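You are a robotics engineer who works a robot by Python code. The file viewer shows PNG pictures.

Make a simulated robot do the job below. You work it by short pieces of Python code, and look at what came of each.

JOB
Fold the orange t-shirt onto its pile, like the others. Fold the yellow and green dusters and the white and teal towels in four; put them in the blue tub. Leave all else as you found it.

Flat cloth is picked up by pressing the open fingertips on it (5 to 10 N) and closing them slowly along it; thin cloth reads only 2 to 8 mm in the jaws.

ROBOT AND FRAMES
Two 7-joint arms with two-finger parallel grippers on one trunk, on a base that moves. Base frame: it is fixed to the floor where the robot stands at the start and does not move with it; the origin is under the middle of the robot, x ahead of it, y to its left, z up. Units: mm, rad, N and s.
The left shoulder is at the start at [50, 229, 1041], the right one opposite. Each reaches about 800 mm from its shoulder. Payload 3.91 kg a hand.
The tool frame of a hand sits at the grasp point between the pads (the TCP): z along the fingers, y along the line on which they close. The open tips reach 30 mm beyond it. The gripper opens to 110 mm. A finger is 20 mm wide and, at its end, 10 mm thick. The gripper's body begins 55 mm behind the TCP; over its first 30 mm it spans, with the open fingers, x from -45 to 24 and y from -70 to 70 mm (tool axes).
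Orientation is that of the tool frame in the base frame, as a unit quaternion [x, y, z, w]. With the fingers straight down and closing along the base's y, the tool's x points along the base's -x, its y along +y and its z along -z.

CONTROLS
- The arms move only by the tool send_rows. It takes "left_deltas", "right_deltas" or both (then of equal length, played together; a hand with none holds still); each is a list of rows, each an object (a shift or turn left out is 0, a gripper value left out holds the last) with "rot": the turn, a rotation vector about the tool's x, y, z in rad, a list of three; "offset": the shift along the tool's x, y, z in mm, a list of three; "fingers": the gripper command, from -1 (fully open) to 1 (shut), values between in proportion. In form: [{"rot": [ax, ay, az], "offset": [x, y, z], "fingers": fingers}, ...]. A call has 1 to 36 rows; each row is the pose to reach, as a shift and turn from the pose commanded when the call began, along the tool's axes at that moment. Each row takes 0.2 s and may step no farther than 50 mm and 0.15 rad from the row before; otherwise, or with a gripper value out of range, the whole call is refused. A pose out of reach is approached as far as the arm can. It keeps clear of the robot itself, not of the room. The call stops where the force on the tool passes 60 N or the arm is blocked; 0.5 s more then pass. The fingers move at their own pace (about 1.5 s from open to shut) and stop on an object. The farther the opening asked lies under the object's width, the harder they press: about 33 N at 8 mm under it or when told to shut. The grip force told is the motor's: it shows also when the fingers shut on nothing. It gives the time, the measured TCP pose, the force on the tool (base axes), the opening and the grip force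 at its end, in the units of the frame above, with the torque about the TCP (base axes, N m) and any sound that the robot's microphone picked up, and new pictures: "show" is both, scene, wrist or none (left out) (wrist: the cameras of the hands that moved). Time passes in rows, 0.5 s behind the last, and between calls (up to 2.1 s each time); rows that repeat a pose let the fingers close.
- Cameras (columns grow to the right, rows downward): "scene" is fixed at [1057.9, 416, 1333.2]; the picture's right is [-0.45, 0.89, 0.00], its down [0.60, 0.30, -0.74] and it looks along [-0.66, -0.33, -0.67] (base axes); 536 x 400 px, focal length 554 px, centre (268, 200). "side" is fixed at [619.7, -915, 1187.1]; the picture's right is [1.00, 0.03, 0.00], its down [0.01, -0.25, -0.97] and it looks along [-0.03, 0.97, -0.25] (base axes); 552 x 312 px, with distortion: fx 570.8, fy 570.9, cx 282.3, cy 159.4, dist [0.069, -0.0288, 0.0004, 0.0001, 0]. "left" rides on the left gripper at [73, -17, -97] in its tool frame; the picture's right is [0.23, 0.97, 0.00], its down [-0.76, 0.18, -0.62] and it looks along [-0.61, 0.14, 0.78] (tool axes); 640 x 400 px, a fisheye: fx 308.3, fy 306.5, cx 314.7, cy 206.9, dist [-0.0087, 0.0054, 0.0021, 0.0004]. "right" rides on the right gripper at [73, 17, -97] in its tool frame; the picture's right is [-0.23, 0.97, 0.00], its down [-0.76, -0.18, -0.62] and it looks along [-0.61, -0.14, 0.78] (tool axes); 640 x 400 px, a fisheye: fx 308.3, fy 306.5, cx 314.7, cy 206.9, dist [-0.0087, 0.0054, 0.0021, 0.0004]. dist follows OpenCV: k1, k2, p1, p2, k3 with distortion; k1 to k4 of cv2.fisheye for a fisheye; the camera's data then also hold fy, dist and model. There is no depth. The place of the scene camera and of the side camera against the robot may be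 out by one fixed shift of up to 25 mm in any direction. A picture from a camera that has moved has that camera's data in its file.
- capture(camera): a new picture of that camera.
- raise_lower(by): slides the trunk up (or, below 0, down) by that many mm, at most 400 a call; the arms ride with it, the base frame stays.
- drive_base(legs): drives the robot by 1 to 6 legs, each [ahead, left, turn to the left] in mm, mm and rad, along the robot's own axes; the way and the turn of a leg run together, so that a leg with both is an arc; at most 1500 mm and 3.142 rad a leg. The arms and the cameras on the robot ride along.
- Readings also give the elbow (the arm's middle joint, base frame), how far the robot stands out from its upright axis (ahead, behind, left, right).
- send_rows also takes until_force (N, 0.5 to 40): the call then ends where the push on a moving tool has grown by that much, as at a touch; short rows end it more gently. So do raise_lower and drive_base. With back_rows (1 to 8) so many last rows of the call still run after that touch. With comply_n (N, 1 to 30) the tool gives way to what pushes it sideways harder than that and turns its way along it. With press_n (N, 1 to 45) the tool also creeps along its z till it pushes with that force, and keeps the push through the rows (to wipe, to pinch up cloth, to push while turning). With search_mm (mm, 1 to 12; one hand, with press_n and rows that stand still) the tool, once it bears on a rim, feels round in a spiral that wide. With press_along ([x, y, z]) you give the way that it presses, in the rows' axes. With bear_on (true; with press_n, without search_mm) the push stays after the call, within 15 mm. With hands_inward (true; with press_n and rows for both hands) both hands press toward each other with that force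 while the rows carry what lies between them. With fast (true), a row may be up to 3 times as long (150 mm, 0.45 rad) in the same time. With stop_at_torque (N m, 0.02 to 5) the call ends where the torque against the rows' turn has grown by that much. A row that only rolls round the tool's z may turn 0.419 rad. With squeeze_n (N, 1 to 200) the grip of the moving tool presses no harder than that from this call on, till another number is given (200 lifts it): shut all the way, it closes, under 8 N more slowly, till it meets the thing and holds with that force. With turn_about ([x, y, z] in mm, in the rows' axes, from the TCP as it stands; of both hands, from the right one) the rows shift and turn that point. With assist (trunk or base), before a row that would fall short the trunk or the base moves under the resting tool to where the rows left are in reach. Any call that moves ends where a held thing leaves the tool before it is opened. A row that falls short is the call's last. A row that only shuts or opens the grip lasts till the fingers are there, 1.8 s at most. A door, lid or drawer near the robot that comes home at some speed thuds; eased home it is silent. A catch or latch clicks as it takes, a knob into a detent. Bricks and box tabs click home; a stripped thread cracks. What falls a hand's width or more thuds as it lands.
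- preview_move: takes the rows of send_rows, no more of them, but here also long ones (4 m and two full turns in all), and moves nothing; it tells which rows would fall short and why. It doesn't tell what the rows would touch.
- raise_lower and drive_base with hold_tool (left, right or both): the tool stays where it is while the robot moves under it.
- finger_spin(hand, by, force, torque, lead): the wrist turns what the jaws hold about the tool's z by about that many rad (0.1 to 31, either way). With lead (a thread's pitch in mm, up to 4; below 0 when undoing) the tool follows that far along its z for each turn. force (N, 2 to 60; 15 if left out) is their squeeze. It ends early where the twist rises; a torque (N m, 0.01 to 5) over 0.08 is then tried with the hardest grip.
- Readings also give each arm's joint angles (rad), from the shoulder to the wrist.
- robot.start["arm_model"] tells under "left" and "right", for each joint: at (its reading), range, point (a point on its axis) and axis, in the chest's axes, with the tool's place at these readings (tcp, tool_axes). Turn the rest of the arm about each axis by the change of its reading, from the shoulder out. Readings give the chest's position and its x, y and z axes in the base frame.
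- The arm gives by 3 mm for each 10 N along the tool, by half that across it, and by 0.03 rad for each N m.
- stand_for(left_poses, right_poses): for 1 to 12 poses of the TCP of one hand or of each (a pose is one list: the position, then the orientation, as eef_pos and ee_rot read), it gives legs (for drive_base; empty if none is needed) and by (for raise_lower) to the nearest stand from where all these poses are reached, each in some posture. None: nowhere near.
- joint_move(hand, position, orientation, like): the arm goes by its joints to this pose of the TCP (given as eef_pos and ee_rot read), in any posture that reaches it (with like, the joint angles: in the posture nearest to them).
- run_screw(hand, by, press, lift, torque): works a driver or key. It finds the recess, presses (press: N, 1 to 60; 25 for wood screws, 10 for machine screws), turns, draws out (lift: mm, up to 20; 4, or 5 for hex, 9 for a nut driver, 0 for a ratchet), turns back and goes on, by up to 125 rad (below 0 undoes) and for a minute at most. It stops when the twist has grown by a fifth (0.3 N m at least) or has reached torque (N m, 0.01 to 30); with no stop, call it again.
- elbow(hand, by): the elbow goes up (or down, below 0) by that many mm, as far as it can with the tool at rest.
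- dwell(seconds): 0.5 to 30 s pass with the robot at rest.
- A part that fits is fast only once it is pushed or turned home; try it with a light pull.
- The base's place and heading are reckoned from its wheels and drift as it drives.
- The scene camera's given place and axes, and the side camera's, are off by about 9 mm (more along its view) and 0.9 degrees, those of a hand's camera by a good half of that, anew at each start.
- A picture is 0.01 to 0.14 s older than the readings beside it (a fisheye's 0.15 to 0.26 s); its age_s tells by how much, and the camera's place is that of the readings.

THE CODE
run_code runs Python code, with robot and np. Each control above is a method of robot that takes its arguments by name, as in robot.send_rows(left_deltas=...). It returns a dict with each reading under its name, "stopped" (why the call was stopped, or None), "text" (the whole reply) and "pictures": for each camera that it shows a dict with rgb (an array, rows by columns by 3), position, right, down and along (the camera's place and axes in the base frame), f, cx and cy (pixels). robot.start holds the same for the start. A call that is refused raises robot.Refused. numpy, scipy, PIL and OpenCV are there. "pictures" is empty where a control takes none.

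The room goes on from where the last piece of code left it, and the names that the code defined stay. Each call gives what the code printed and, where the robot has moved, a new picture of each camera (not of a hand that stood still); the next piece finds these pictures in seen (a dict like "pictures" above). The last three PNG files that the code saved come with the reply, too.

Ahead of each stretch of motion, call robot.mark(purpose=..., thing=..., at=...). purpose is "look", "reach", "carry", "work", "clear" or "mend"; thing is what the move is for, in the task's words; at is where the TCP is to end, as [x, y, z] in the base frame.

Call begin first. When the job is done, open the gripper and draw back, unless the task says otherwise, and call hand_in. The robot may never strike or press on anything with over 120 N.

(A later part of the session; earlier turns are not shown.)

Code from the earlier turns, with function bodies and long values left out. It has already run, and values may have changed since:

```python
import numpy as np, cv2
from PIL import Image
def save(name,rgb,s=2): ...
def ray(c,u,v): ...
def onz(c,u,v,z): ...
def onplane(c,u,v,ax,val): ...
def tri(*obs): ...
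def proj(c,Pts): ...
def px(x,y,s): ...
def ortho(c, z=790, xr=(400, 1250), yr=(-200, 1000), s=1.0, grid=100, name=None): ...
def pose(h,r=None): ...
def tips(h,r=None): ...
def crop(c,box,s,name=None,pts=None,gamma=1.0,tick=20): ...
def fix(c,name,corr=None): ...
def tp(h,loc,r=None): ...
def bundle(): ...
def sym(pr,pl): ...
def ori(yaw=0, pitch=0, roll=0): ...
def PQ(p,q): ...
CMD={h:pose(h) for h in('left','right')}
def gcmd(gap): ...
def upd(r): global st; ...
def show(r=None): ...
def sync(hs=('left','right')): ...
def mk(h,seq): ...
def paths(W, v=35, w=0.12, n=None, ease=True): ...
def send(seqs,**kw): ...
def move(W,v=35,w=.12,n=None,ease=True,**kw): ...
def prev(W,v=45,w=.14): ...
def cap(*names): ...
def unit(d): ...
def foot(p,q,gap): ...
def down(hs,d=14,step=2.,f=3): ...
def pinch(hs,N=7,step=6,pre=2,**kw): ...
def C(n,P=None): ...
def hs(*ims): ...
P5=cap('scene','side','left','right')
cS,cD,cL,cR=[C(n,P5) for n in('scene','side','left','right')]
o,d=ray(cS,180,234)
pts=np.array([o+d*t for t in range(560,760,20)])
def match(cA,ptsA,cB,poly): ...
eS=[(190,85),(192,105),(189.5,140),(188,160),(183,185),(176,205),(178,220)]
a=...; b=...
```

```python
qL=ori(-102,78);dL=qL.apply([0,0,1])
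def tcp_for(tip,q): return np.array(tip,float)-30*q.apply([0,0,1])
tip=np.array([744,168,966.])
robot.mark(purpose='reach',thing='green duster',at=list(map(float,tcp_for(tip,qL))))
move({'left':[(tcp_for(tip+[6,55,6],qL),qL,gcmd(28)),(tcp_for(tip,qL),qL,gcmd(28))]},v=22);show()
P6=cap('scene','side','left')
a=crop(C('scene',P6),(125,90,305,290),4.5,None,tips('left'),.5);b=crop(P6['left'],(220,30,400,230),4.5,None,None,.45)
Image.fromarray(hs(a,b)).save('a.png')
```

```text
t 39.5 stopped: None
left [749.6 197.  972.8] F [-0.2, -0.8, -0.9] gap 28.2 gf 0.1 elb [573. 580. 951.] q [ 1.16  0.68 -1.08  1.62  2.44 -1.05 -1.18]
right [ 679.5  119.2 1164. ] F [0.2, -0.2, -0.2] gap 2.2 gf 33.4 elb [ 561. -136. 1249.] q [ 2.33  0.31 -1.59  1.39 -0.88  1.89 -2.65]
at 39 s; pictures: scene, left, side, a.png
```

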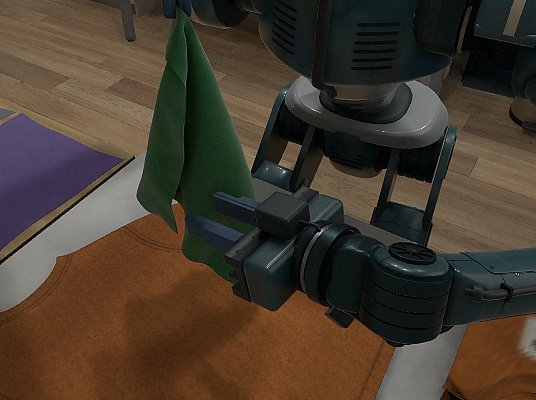

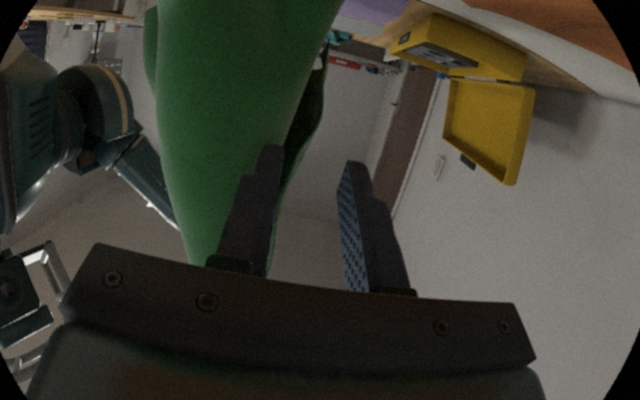

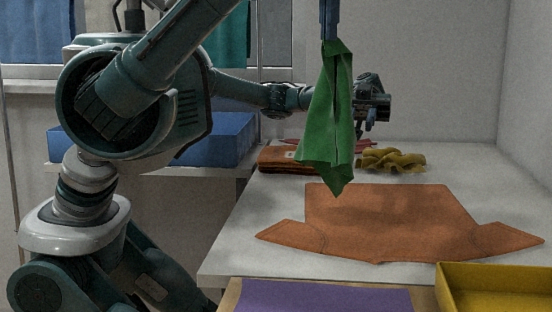

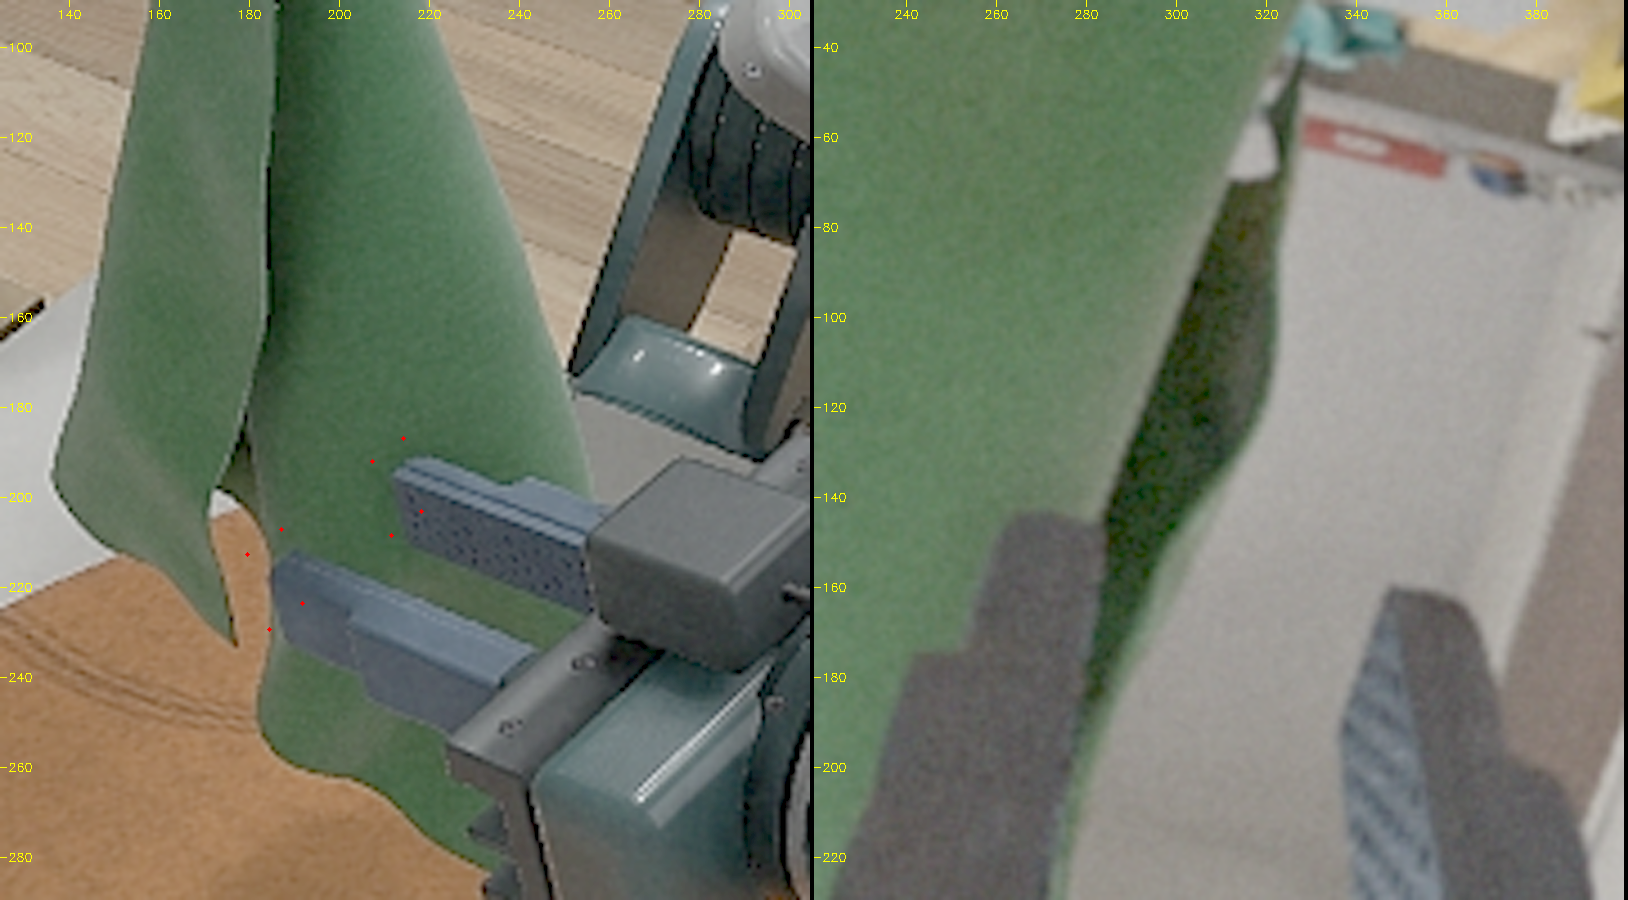

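```python
cS,cL=C('scene',P6),C('left',P6);p,q=pose('left')
off=np.array([5.5,2])
g1=tri((cS,*(np.array([177,233.5])-off)),(cL,328,41));print(g1,q.inv().apply(g1[0]-p).round(1))
for b in match(cS,[tuple(np.array(e)-off) for e in[(184,140),(183.5,162),(179,183),(171.5,200),(172,213)]],cL,[(275,220),(285,185),(298,155),(312,135),(320,120),(323,100),(323,80),(328,41)]): print(b,q.inv().apply(b[0]-p).round(1))
for uv in((320,42),(311,70),(299,100),(284,143)):
    X=onplane(cL,*uv,1,140);print('ridge',X.round(),q.inv().apply(X-p).round(1))
```

```text
(array([730.8, 118.7, 900.8]), [1.5, 1.5]) [53.8 -2.2 93.6]
(array([ 721.3,  133.1, 1022.3]), [3.2, 3.2]) [-62.6 -14.3  56.7]
(array([ 725.7,  135.6, 1002. ]), [0.0, 0.0]) [-42.  -10.5  57.6]
(array([729. , 128.9, 974.9]), [0.1, 0.1]) [-16.7  -6.   68.9]
(array([735.7, 121.6, 954.1]), [0.0, 0.0]) [ 2.5  2.1 78.9]
(array([733.5, 117.5, 931.9]), [0.0, 0.0]) [23.3  0.7 87.8]
ridge [729. 140. 905.] [53.7 -8.9 72.8]
ridge [727. 140. 922.] [ 37.7 -10.   69.7]
ridge [725. 140. 939.] [ 20.1 -12.6  66.5]
ridge [721. 140. 966.] [ -5.8 -15.7  61.7]
at 39 s; pictures: none, as the robot has not moved
```

```python
p,q=CMD['left']
Wl=[(p+q.apply(v),q,None) for v in((8,9,22),(11,9,58),(16,9,78),(25,7,86))]
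move({'left':Wl},v=14);show()
P6=cap('scene','side','left')
a=crop(C('scene',P6),(105,90,285,290),4.5,None,None,.5);b=crop(P6['left'],(220,50,420,250),4.5,None,None,.45)
Image.fromarray(hs(a,b)).save('a.png')
```

```text
t 41.3 stopped: None
left [740.2 118.5 930.6] F [-0.4, -0.9, -0.9] gap 28.2 gf 0.1 elb [593. 534. 929.] q [ 1.12  0.51 -1.17  1.59  2.34 -0.89 -1.18]
right [ 679.5  119.2 1163.9] F [0.4, 0.0, -0.2] gap 2.2 gf 32.7 elb [ 561. -136. 1250.] q [ 2.32  0.31 -1.59  1.4  -0.88  1.89 -2.65]
at 41 s; pictures: scene, left, side, a.png
```

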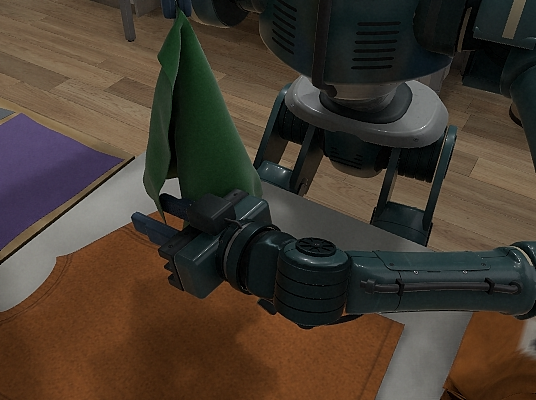

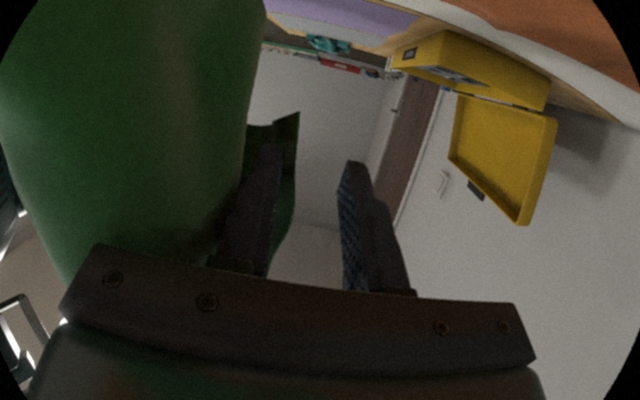

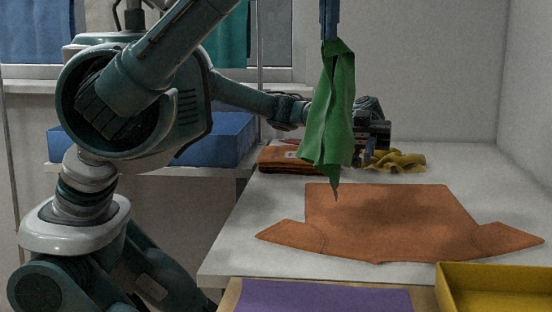

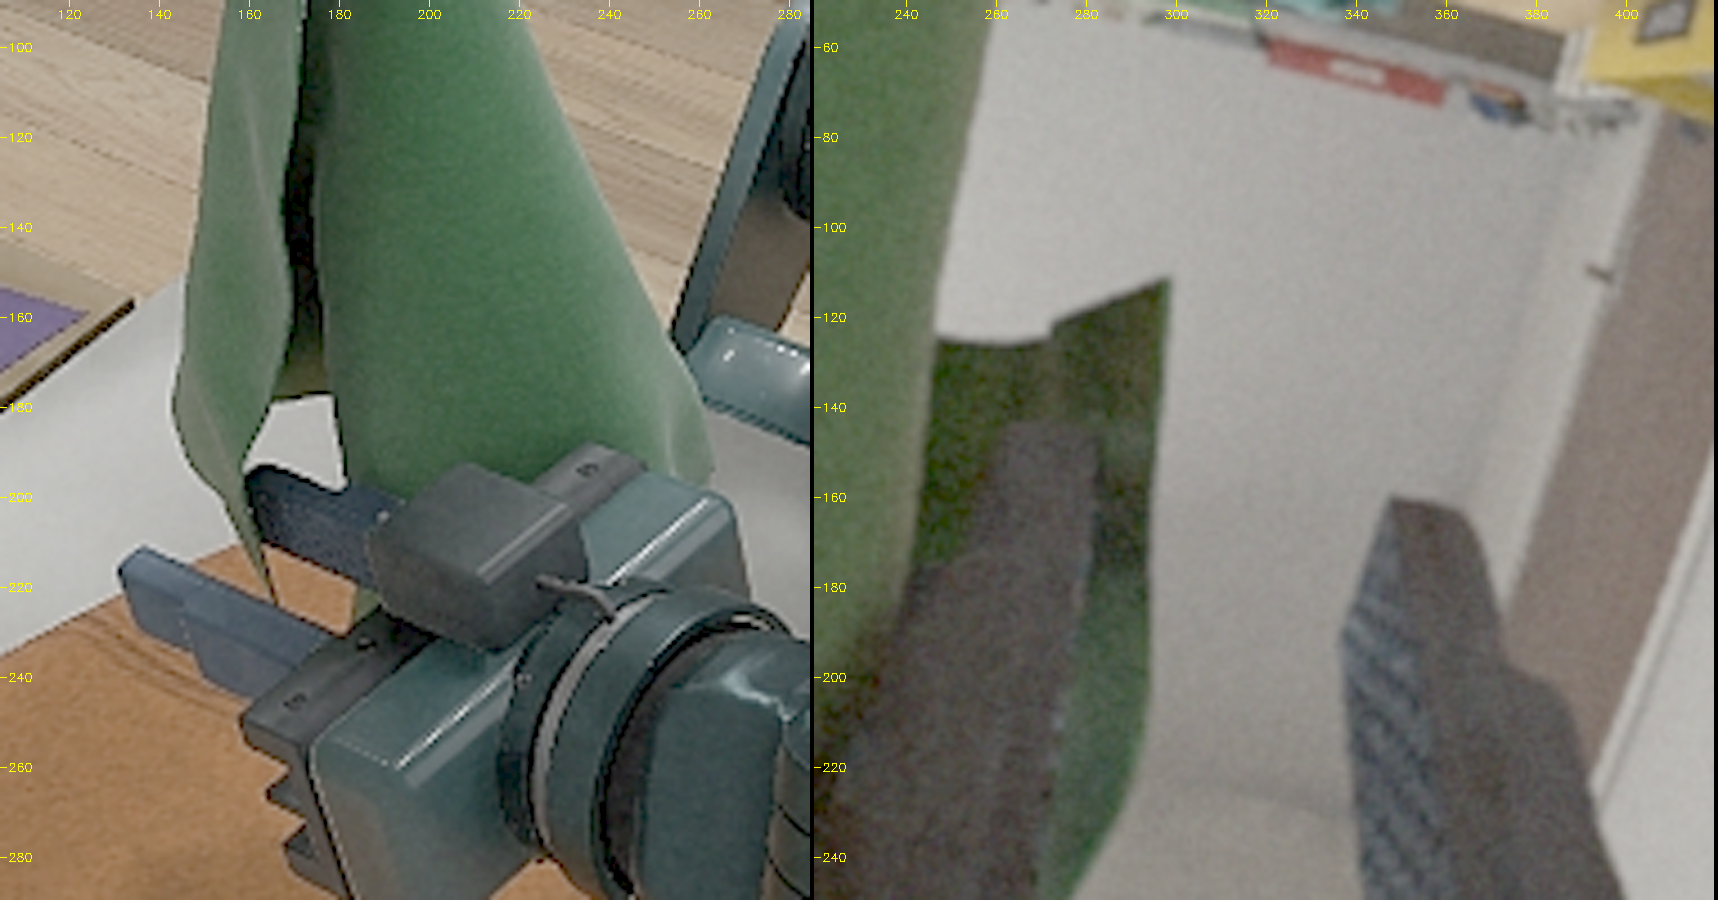

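```python
P6=cap('scene','side','left');cS,cL=C('scene',P6),C('left',P6);p,q=pose('left')
a=crop(cS,(105,120,245,260),6,None,tips('left'),.5,10);b=crop(cL,(230,90,370,230),6,None,tips('left'),.4,10)
c=crop(C('side',P6),(285,90,400,210),7,'b.png',tips('left'),.5,10)
Image.fromarray(hs(a,b)).save('a.png')
```

```text
at 43 s; pictures: b.png, a.png
```

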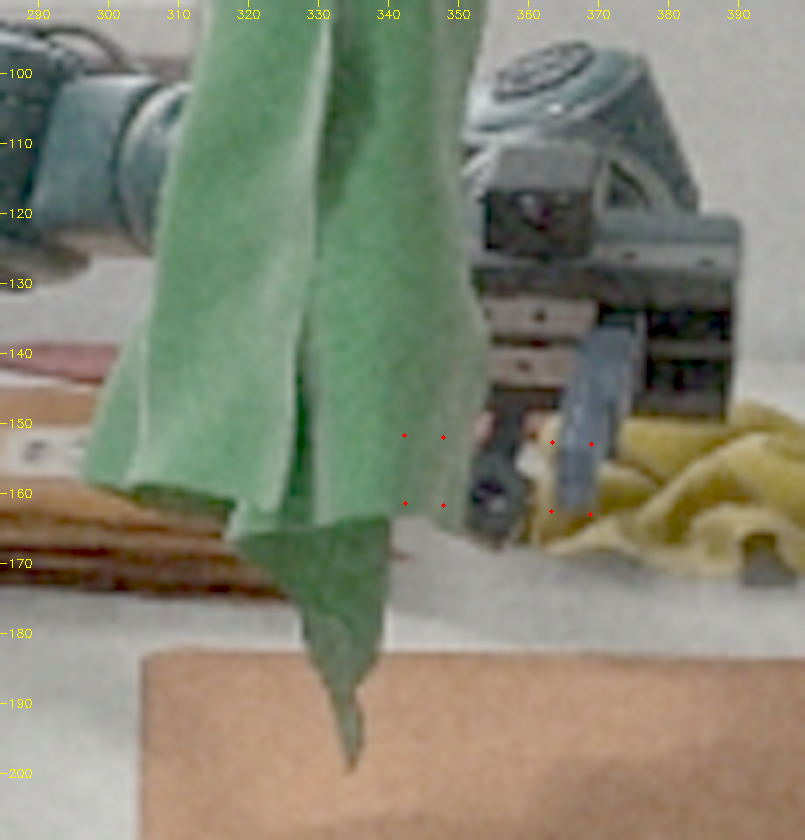

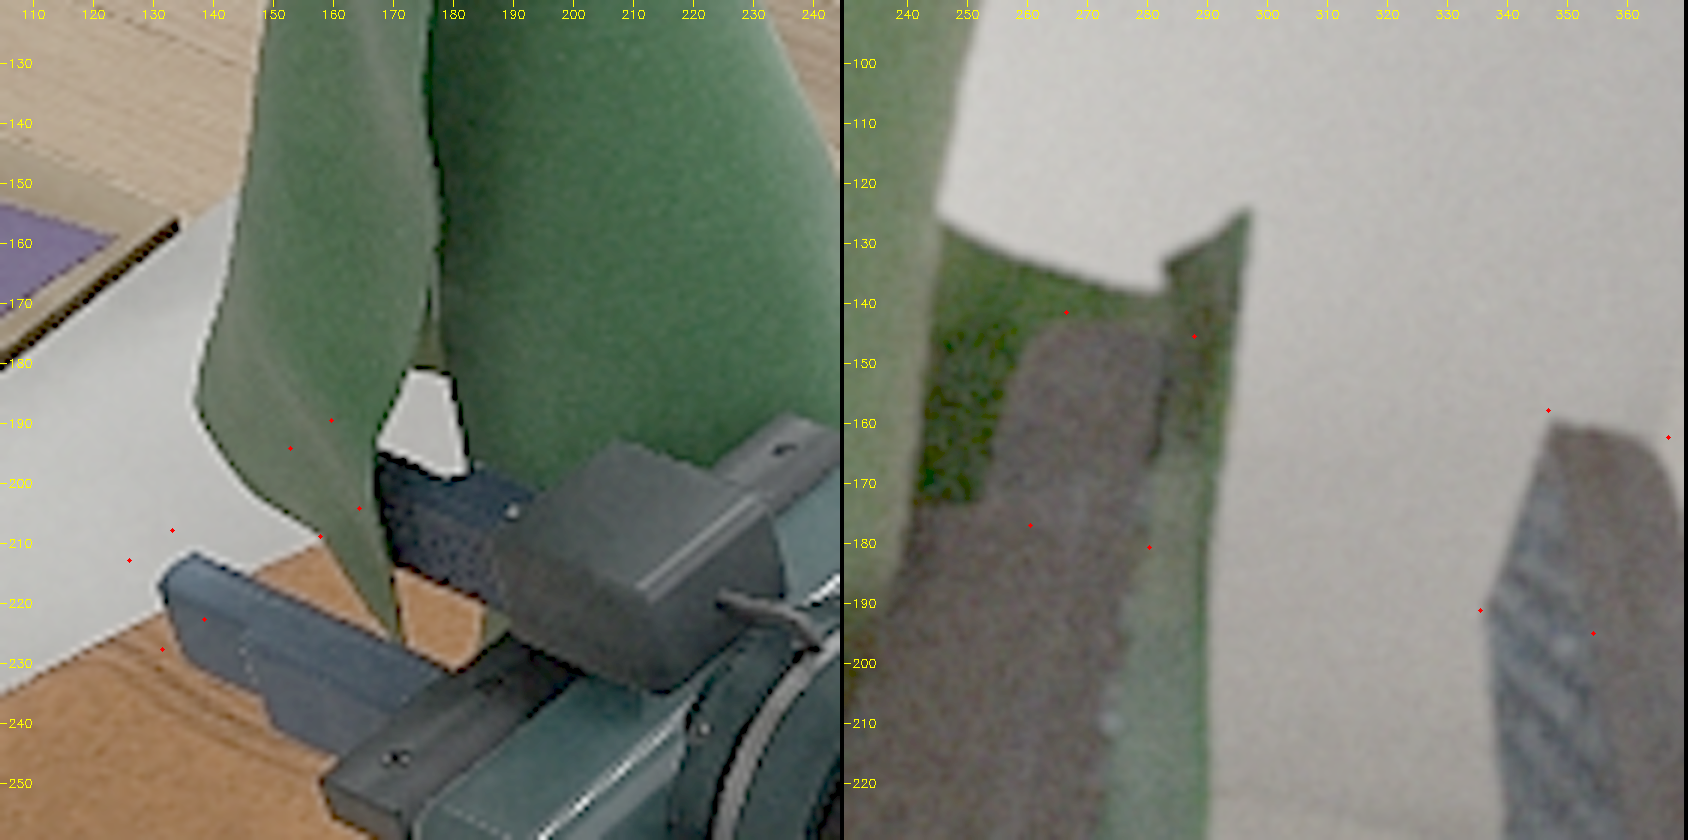

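```python
g1=tri((cS,171.5-5.5,226-2),(cL,297,124));print(g1,q.inv().apply(g1[0]-p).round(1))
p,q=CMD['left'];tip=p+q.apply([0,0,25]);q2=ori(-122,78)
p2=tip+q2.apply([0,3,15-25])+[0,0,1]
move({'left':[(p2,q2,None)]},v=10,w=.09);show()
P6=cap('scene','side','left');cS,cL=C('scene',P6),C('left',P6)
a=crop(cS,(105,120,245,260),6,None,None,.5,10);b=crop(cL,(230,90,370,230),6,None,None,.4,10)
Image.fromarray(hs(a,b)).save('a.png')
```

```text
(array([725.3, 107.2, 901. ]), [0.4, 0.4]) [ 26.  -12.3  20. ]
t 44.3 stopped: None
left [742.7 101.5 928.3] F [-0.5, -1.0, -0.6] gap 28.2 gf 0.1 elb [624. 465. 939.] q [ 1.2   0.28 -1.17  1.2   2.45 -1.35 -1.39]
right [ 679.4  119.2 1164. ] F [0.2, -0.3, -0.2] gap 2.2 gf 33.1 elb [ 561. -136. 1249.] q [ 2.33  0.31 -1.59  1.39 -0.88  1.89 -2.65]
at 44 s; pictures: scene, left, side, a.png
```

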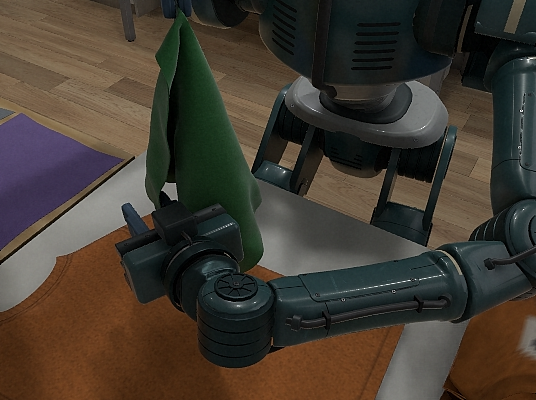

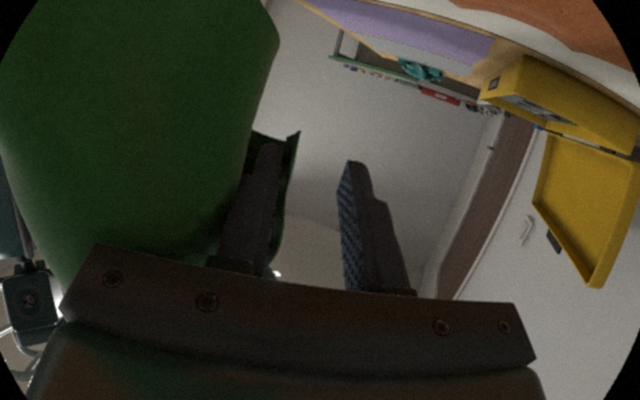

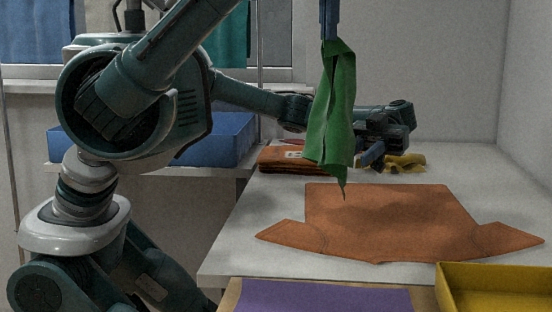

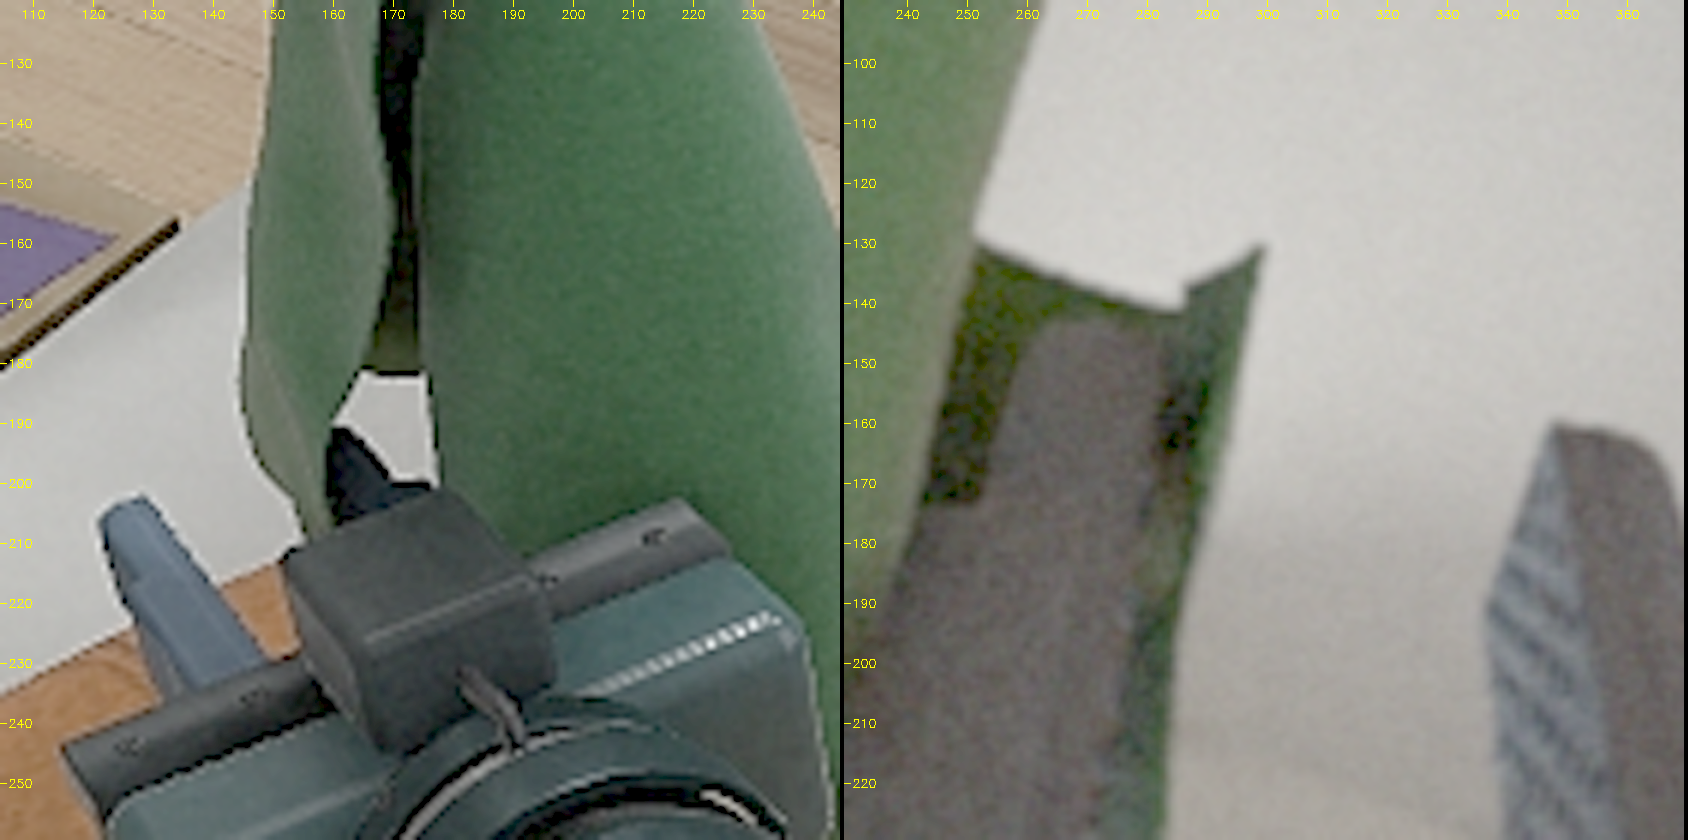

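```python
p,q=CMD['left']
robot.mark(purpose='reach',thing='green duster',at=list(map(float,p)))
r=send({'left':[(p+q.apply([0,-2,2]),q,gcmd(14)),(p+q.apply([0,-4,4]),q,1.),(p+q.apply([0,-4,4]),q,1.)]});show()
P6=cap('scene','left');crop(P6['left'],(230,80,400,240),6,'a.png',None,.4,10);
```

```text
t 45.0 stopped: None
left [737.2 100.4 927.9] F [-0.3, -0.6, -0.7] gap 1.9 gf 33.4 elb [622. 468. 937.] q [ 1.19  0.29 -1.17  1.23  2.45 -1.33 -1.38]
right [ 679.4  119.1 1163.9] F [0.3, -0.2, -0.2] gap 2.2 gf 33.1 elb [ 561. -136. 1249.] q [ 2.33  0.31 -1.59  1.39 -0.88  1.89 -2.65]
at 45 s; pictures: scene, left, side, a.png
```

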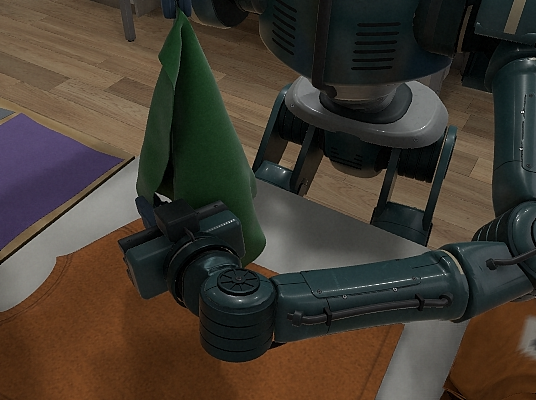

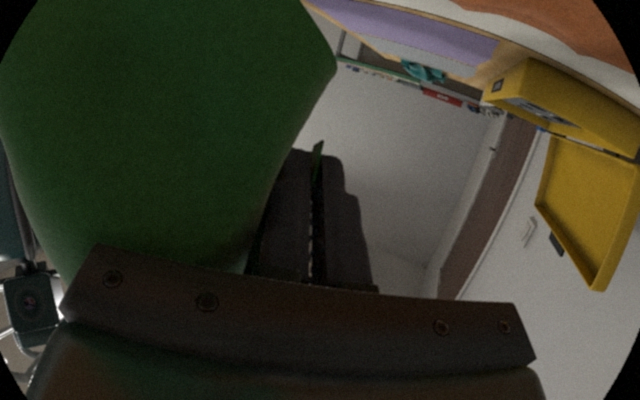

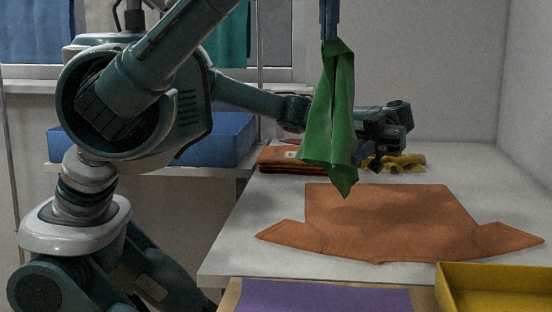

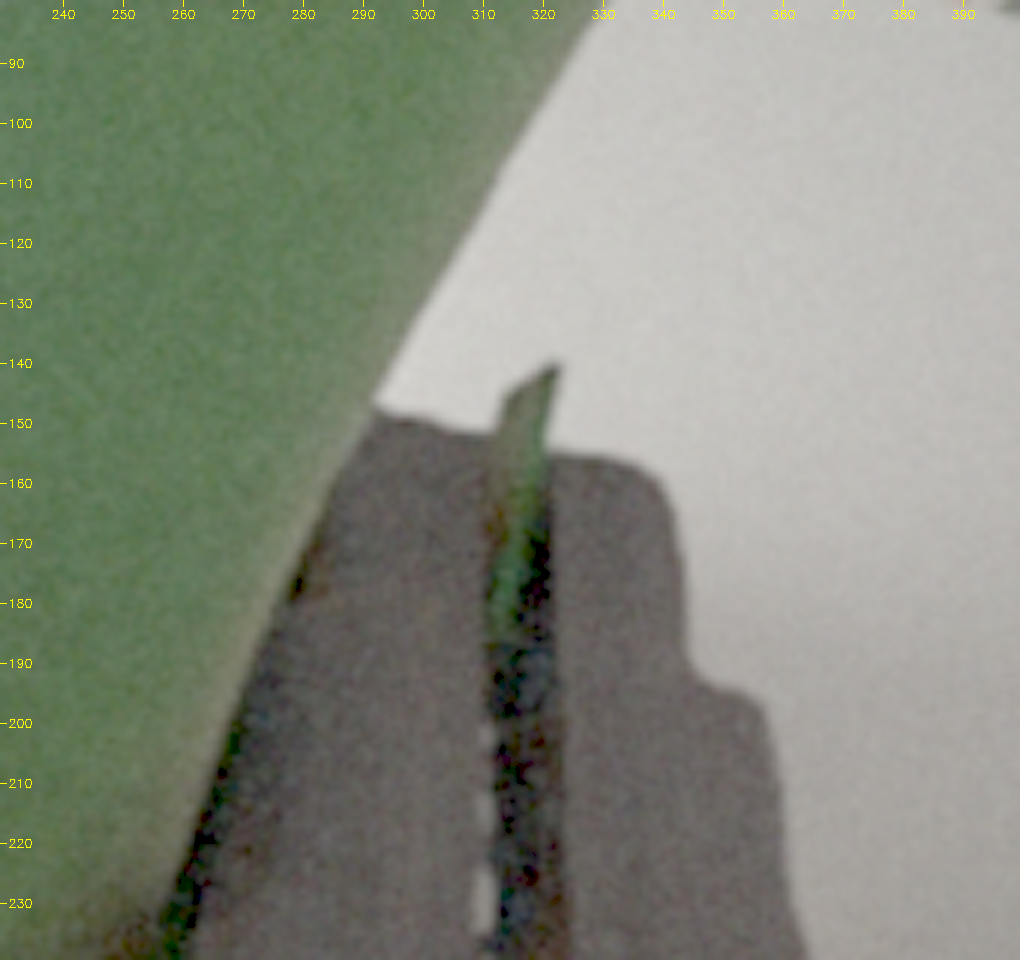

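```python
def WT(lst): return [(tcp_for(t,q),q,g) for t,q,g in lst]
W={'left':WT([([755,160,945],ori(-122,65),1.),([735,290,1020],ori(-108,35),1.),([650,396,1090],ori(-90,0),1.)]),
   'right':WT([([676,128,1127],ori(42),1.),([665,155,1095],ori(50),1.),([645,186,1055],ori(58),1.)])}
s=paths(W,25,.1)
print([round(float(np.linalg.norm(a[0]+a[1].apply([0,0,26])-b[0]-b[1].apply([0,0,26])))) for a,b in zip(s['left'],s['right'])])
prev(W)
```

```text
[223, 217, 212, 206, 200, 192, 184, 177, 173, 171, 173, 176, 180, 186, 192, 200, 208, 213]
13 rows: every row is in reach
at 47 s; pictures: scene, side
```

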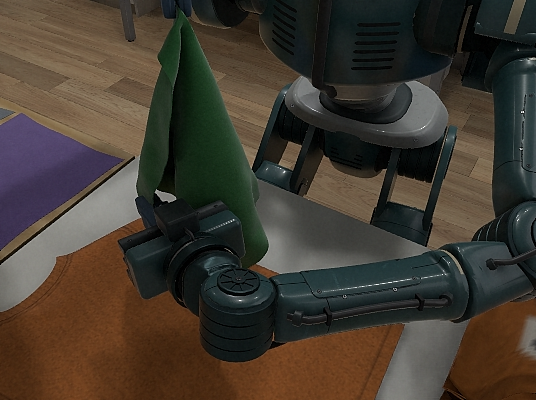

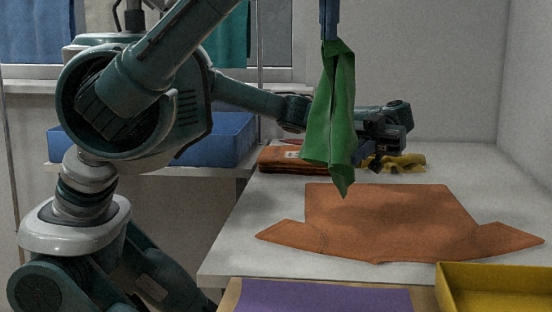

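```python
W={'left':WT([([755,160,950],ori(-122,65),1.),([735,295,1045],ori(-108,35),1.),([650,396,1100],ori(-90,0),1.)]),
   'right':WT([([676,128,1132],ori(42),1.),([665,150,1115],ori(50),1.),([645,186,1065],ori(58),1.)])}
robot.mark(purpose='work',thing='green duster',at=[650,396,1130])
move(W,v=25,w=.1);show()
```

```text
t 51.4 stopped: None
left [ 650.1  397.1 1130.8] F [-0.1, -0.2, 0.1] gap 1.9 gf 32.7 elb [ 499.  620. 1188.] q [ 2.31  0.86 -1.58  1.77  2.19 -1.99 -0.54]
right [ 644.7  185.2 1094.1] F [0.2, -0.2, 0.1] gap 2.2 gf 33.2 elb [ 584. -105. 1230.] q [ 2.23  0.21 -1.55  1.57 -0.92  1.71 -2.74]
at 51 s; pictures: scene, right, left, side
```

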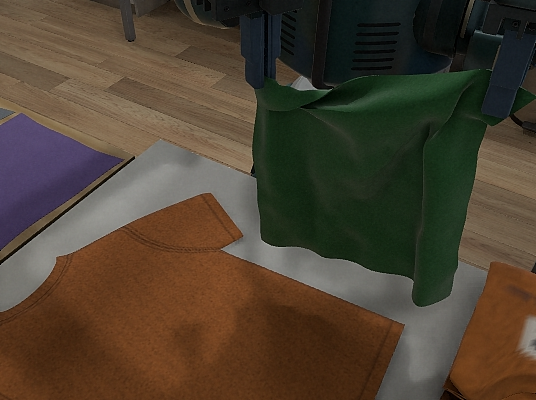

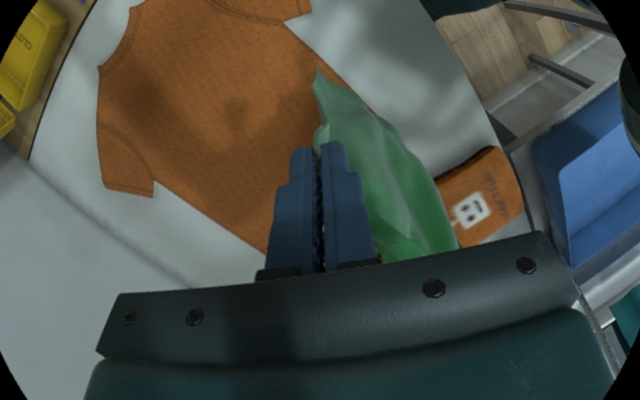

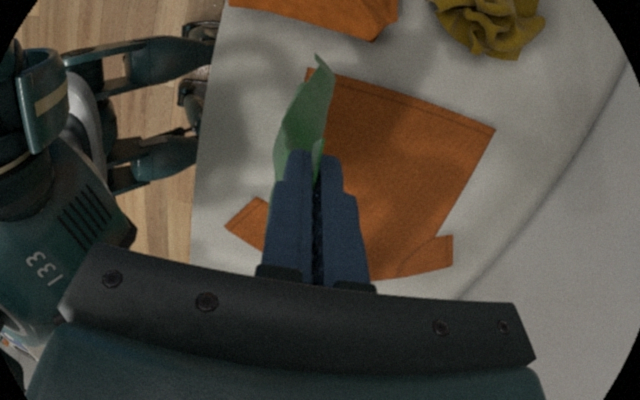

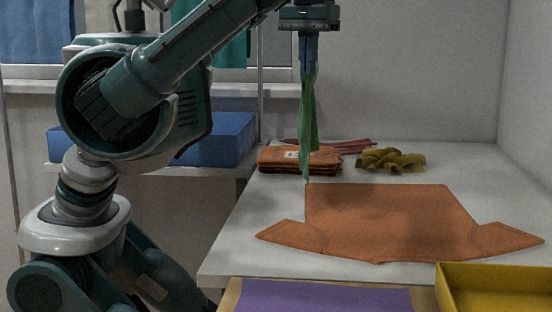

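```python
P7=cap('scene','side','left','right');cS,cD,cL,cR=[C(n,P7) for n in('scene','side','left','right')]
crop(cS,(230,40,536,320),4.5,'a.png',tips('left')+tips('right'),.5)
def front(c,x,yr,zr,s=3,name=None):
    ys=np.arange(yr[0],yr[1],1/s);zs=np.arange(zr[1],zr[0],-1/s);Y,Z=np.meshgrid(ys,zs)
    uv=np.nan_to_num(proj(c,np.stack([np.full_like(Y,x),Y,Z],-1)),nan=-1e4).astype(np.float32)
    im=cv2.remap(np.ascontiguousarray(c['rgb']),uv[...,0],uv[...,1],cv2.INTER_CUBIC);im=(255*(im/255.)**.55).astype(np.uint8)
    for y in range(int(yr[0]//20+1)*20,yr[1],20): X=int((y-yr[0])*s);cv2.line(im,(X,0),(X,8),(255,255,0));cv2.putText(im,str(y),(X-12,20),0,.4,(255,255,0))
    for z in range(int(zr[0]//20+1)*20,zr[1],20): Yv=int((zr[1]-z)*s);cv2.line(im,(0,Yv),(8,Yv),(255,255,0));cv2.putText(im,str(z),(10,Yv+4),0,.4,(255,255,0))
    if name: Image.fromarray(im).save(name)
front(cS,645,(130,460),(800,1140),3,'b.png')
```

```text
at 53 s; pictures: a.png, b.png
```

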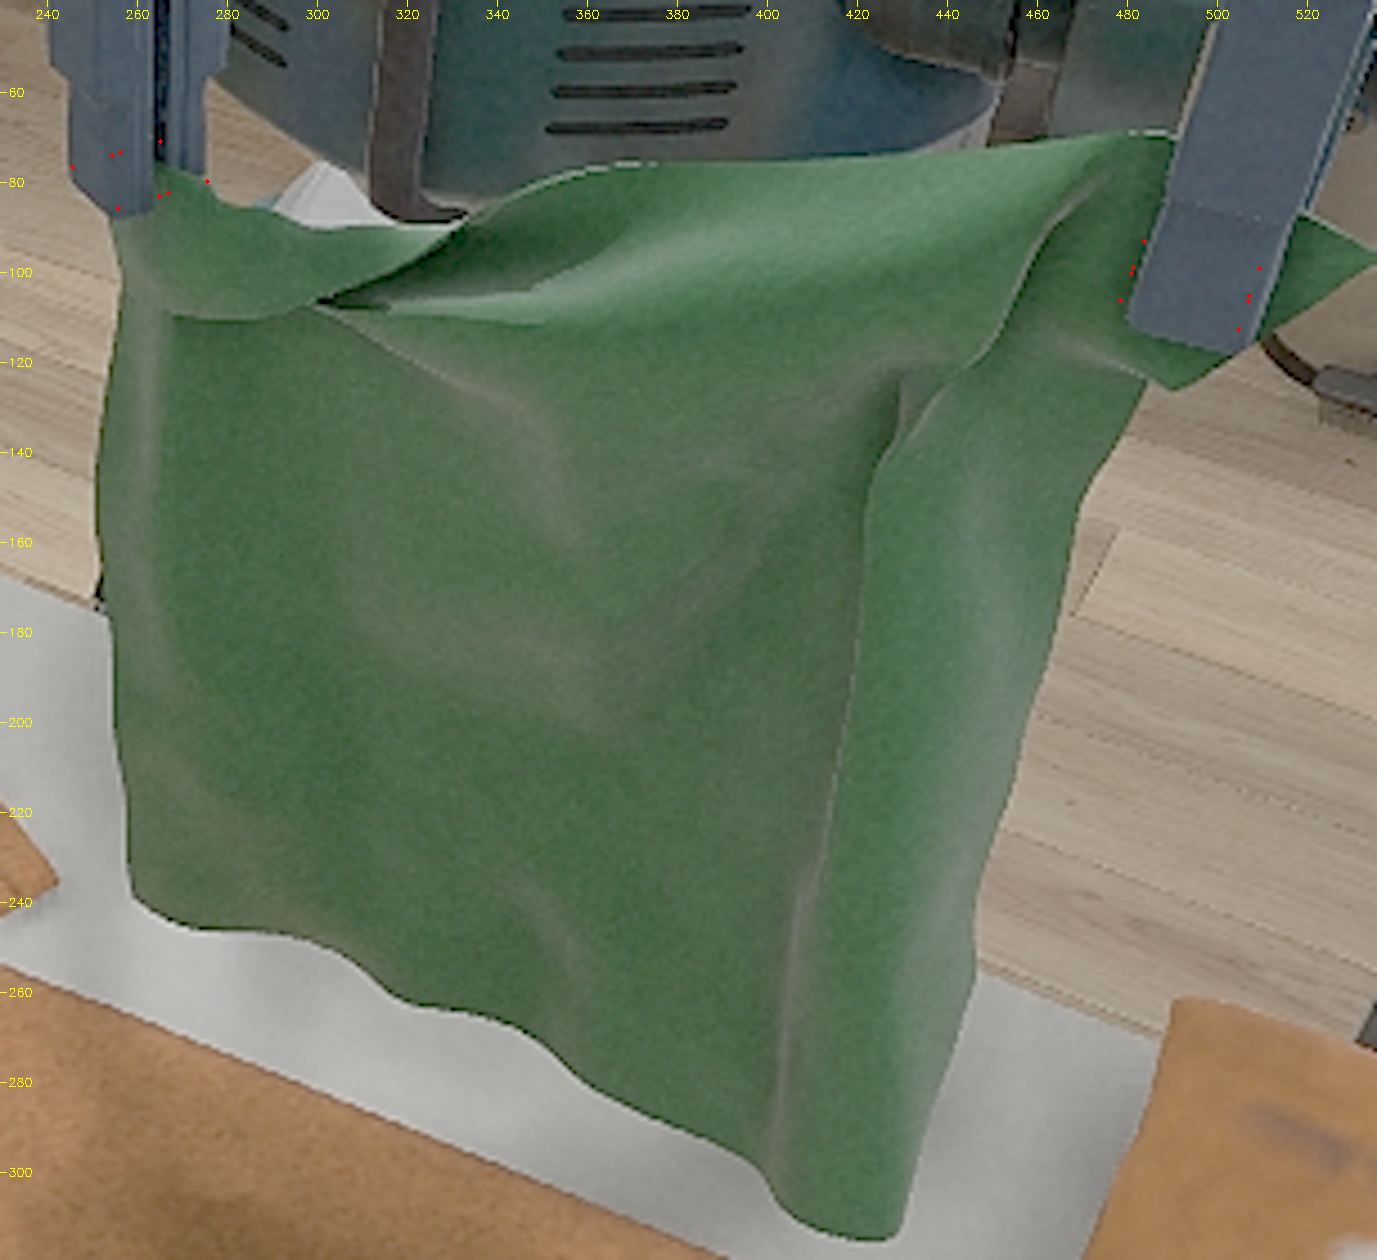

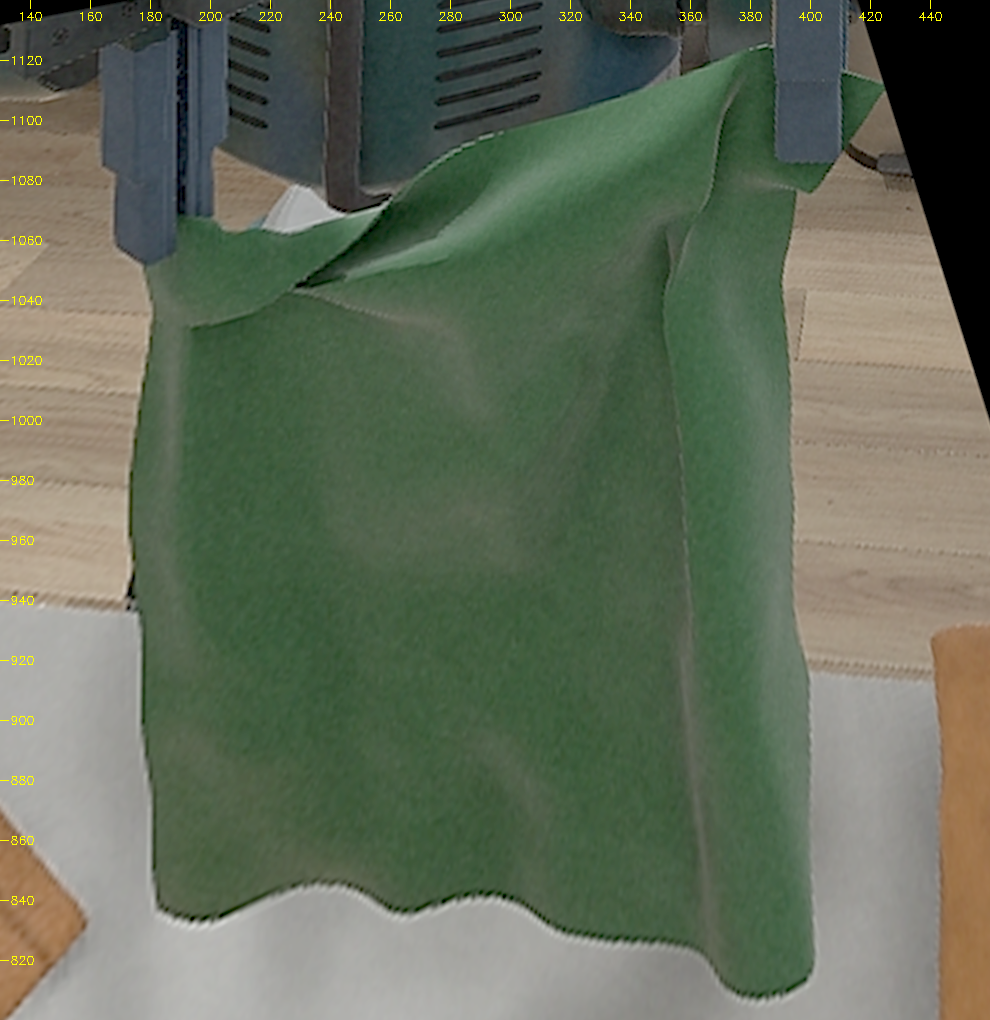

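```python
a=crop(cL,(260,40,360,190),6,None,None,.5,10);b=crop(cR,(295,55,470,270),4.2,None,None,.7,10);c=crop(cD,(285,50,335,195),6.2,None,None,.5,10)
Image.fromarray(hs(a,b,c)).save('a.png')
print(tri((cS,259,238),(cR,319,68)),tri((cS,425,315),(cL,333,75)),tri((cS,446,257),(cL,316,53)),tri((cS,536,97),(cL,316,53)))
```

```text
(array([647.7, 186.6, 843.7]), [2.6, 2.6]) (array([677.1, 394.5, 854.4]), [3.8, 3.8]) (array([646.1, 410.6, 911.3]), [11.5, 11.5]) (array([ 637.4,  439. , 1104. ]), [13.7, 13.7])
at 53 s; pictures: a.png
```

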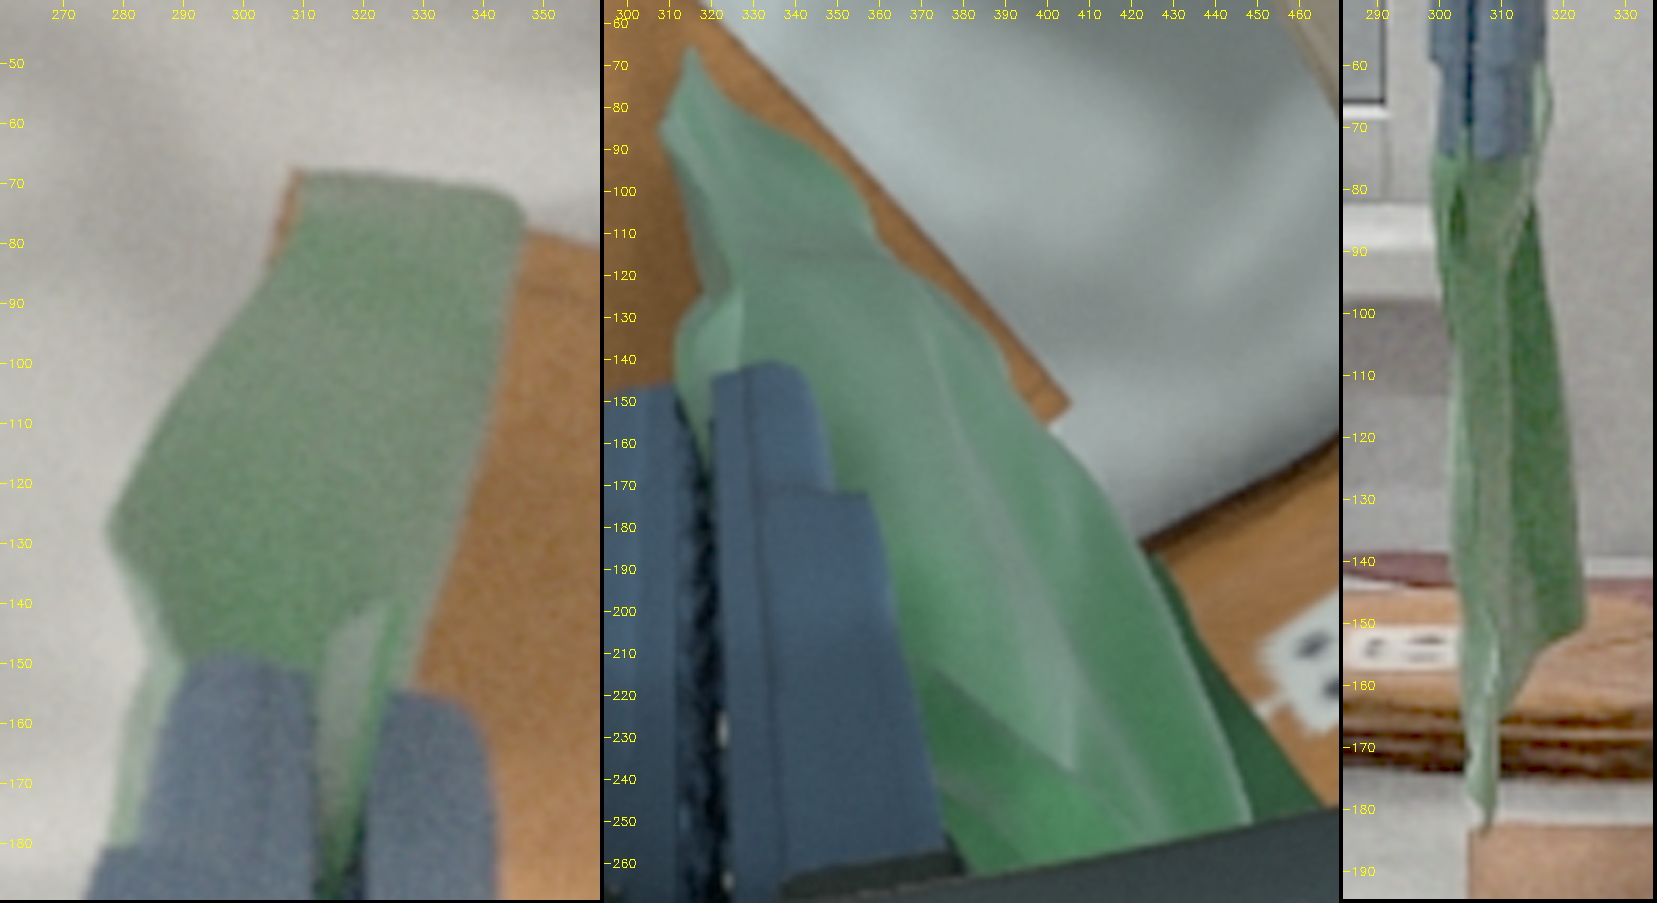

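```python
robot.mark(purpose='work',thing='green duster',at=[637,394,1091])
r=robot.raise_lower(by=130,hold_tool='both');upd(r);show()
W={'left':WT([([637,408,1065],ori(-90,-28),1.)]),'right':WT([([637,176,1030],ori(62),1.)])}
prev(W)
```

```text
t 55.5 stopped: None
left [ 651.   397.  1129.8] F [0.2, 0.1, -0.5] gap 1.9 gf 33.5 elb [ 496.  649. 1266.] q [ 2.11  1.01 -1.69  2.08  1.99 -1.73 -0.49]
right [ 643.8  185.3 1093.7] F [0.3, -0.3, -0.1] gap 2.2 gf 33.1 elb [ 613. -113. 1313.] q [ 2.05  0.24 -1.71  1.82 -1.12  1.44 -2.62]
5 rows: every row is in reach
at 56 s; pictures: scene, side
```

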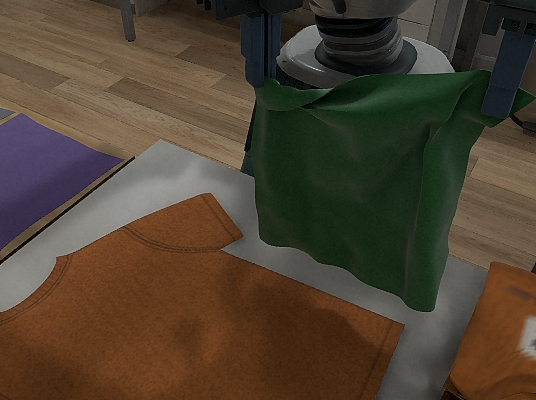

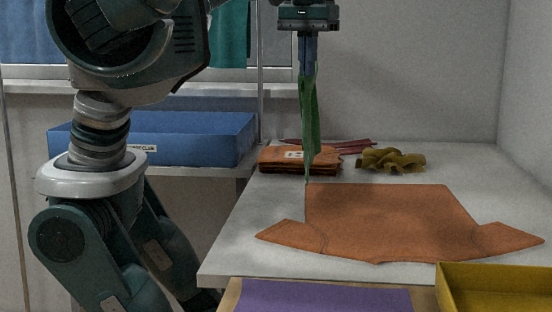

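```python
move(W,v=15,w=.08);show()
P7=cap('scene','side','left','right');cS,cD,cL,cR=[C(n,P7) for n in('scene','side','left','right')]
front(cS,637,(130,480),(760,1120),3,'b.png')
```

```text
t 58.0 stopped: None
left [ 637.6  394.6 1091.9] F [0.0, 0.2, 0.1] gap 1.9 gf 32.9 elb [ 541.  584. 1316.] q [ 2.22  0.7  -1.98  2.16  1.87 -1.83 -0.28]
right [ 636.5  175.3 1059. ] F [0.2, -0.3, 0.1] gap 2.2 gf 33.0 elb [ 619. -121. 1297.] q [ 2.    0.26 -1.75  1.91 -1.19  1.39 -2.64]
at 58 s; pictures: scene, right, left, side, b.png
```

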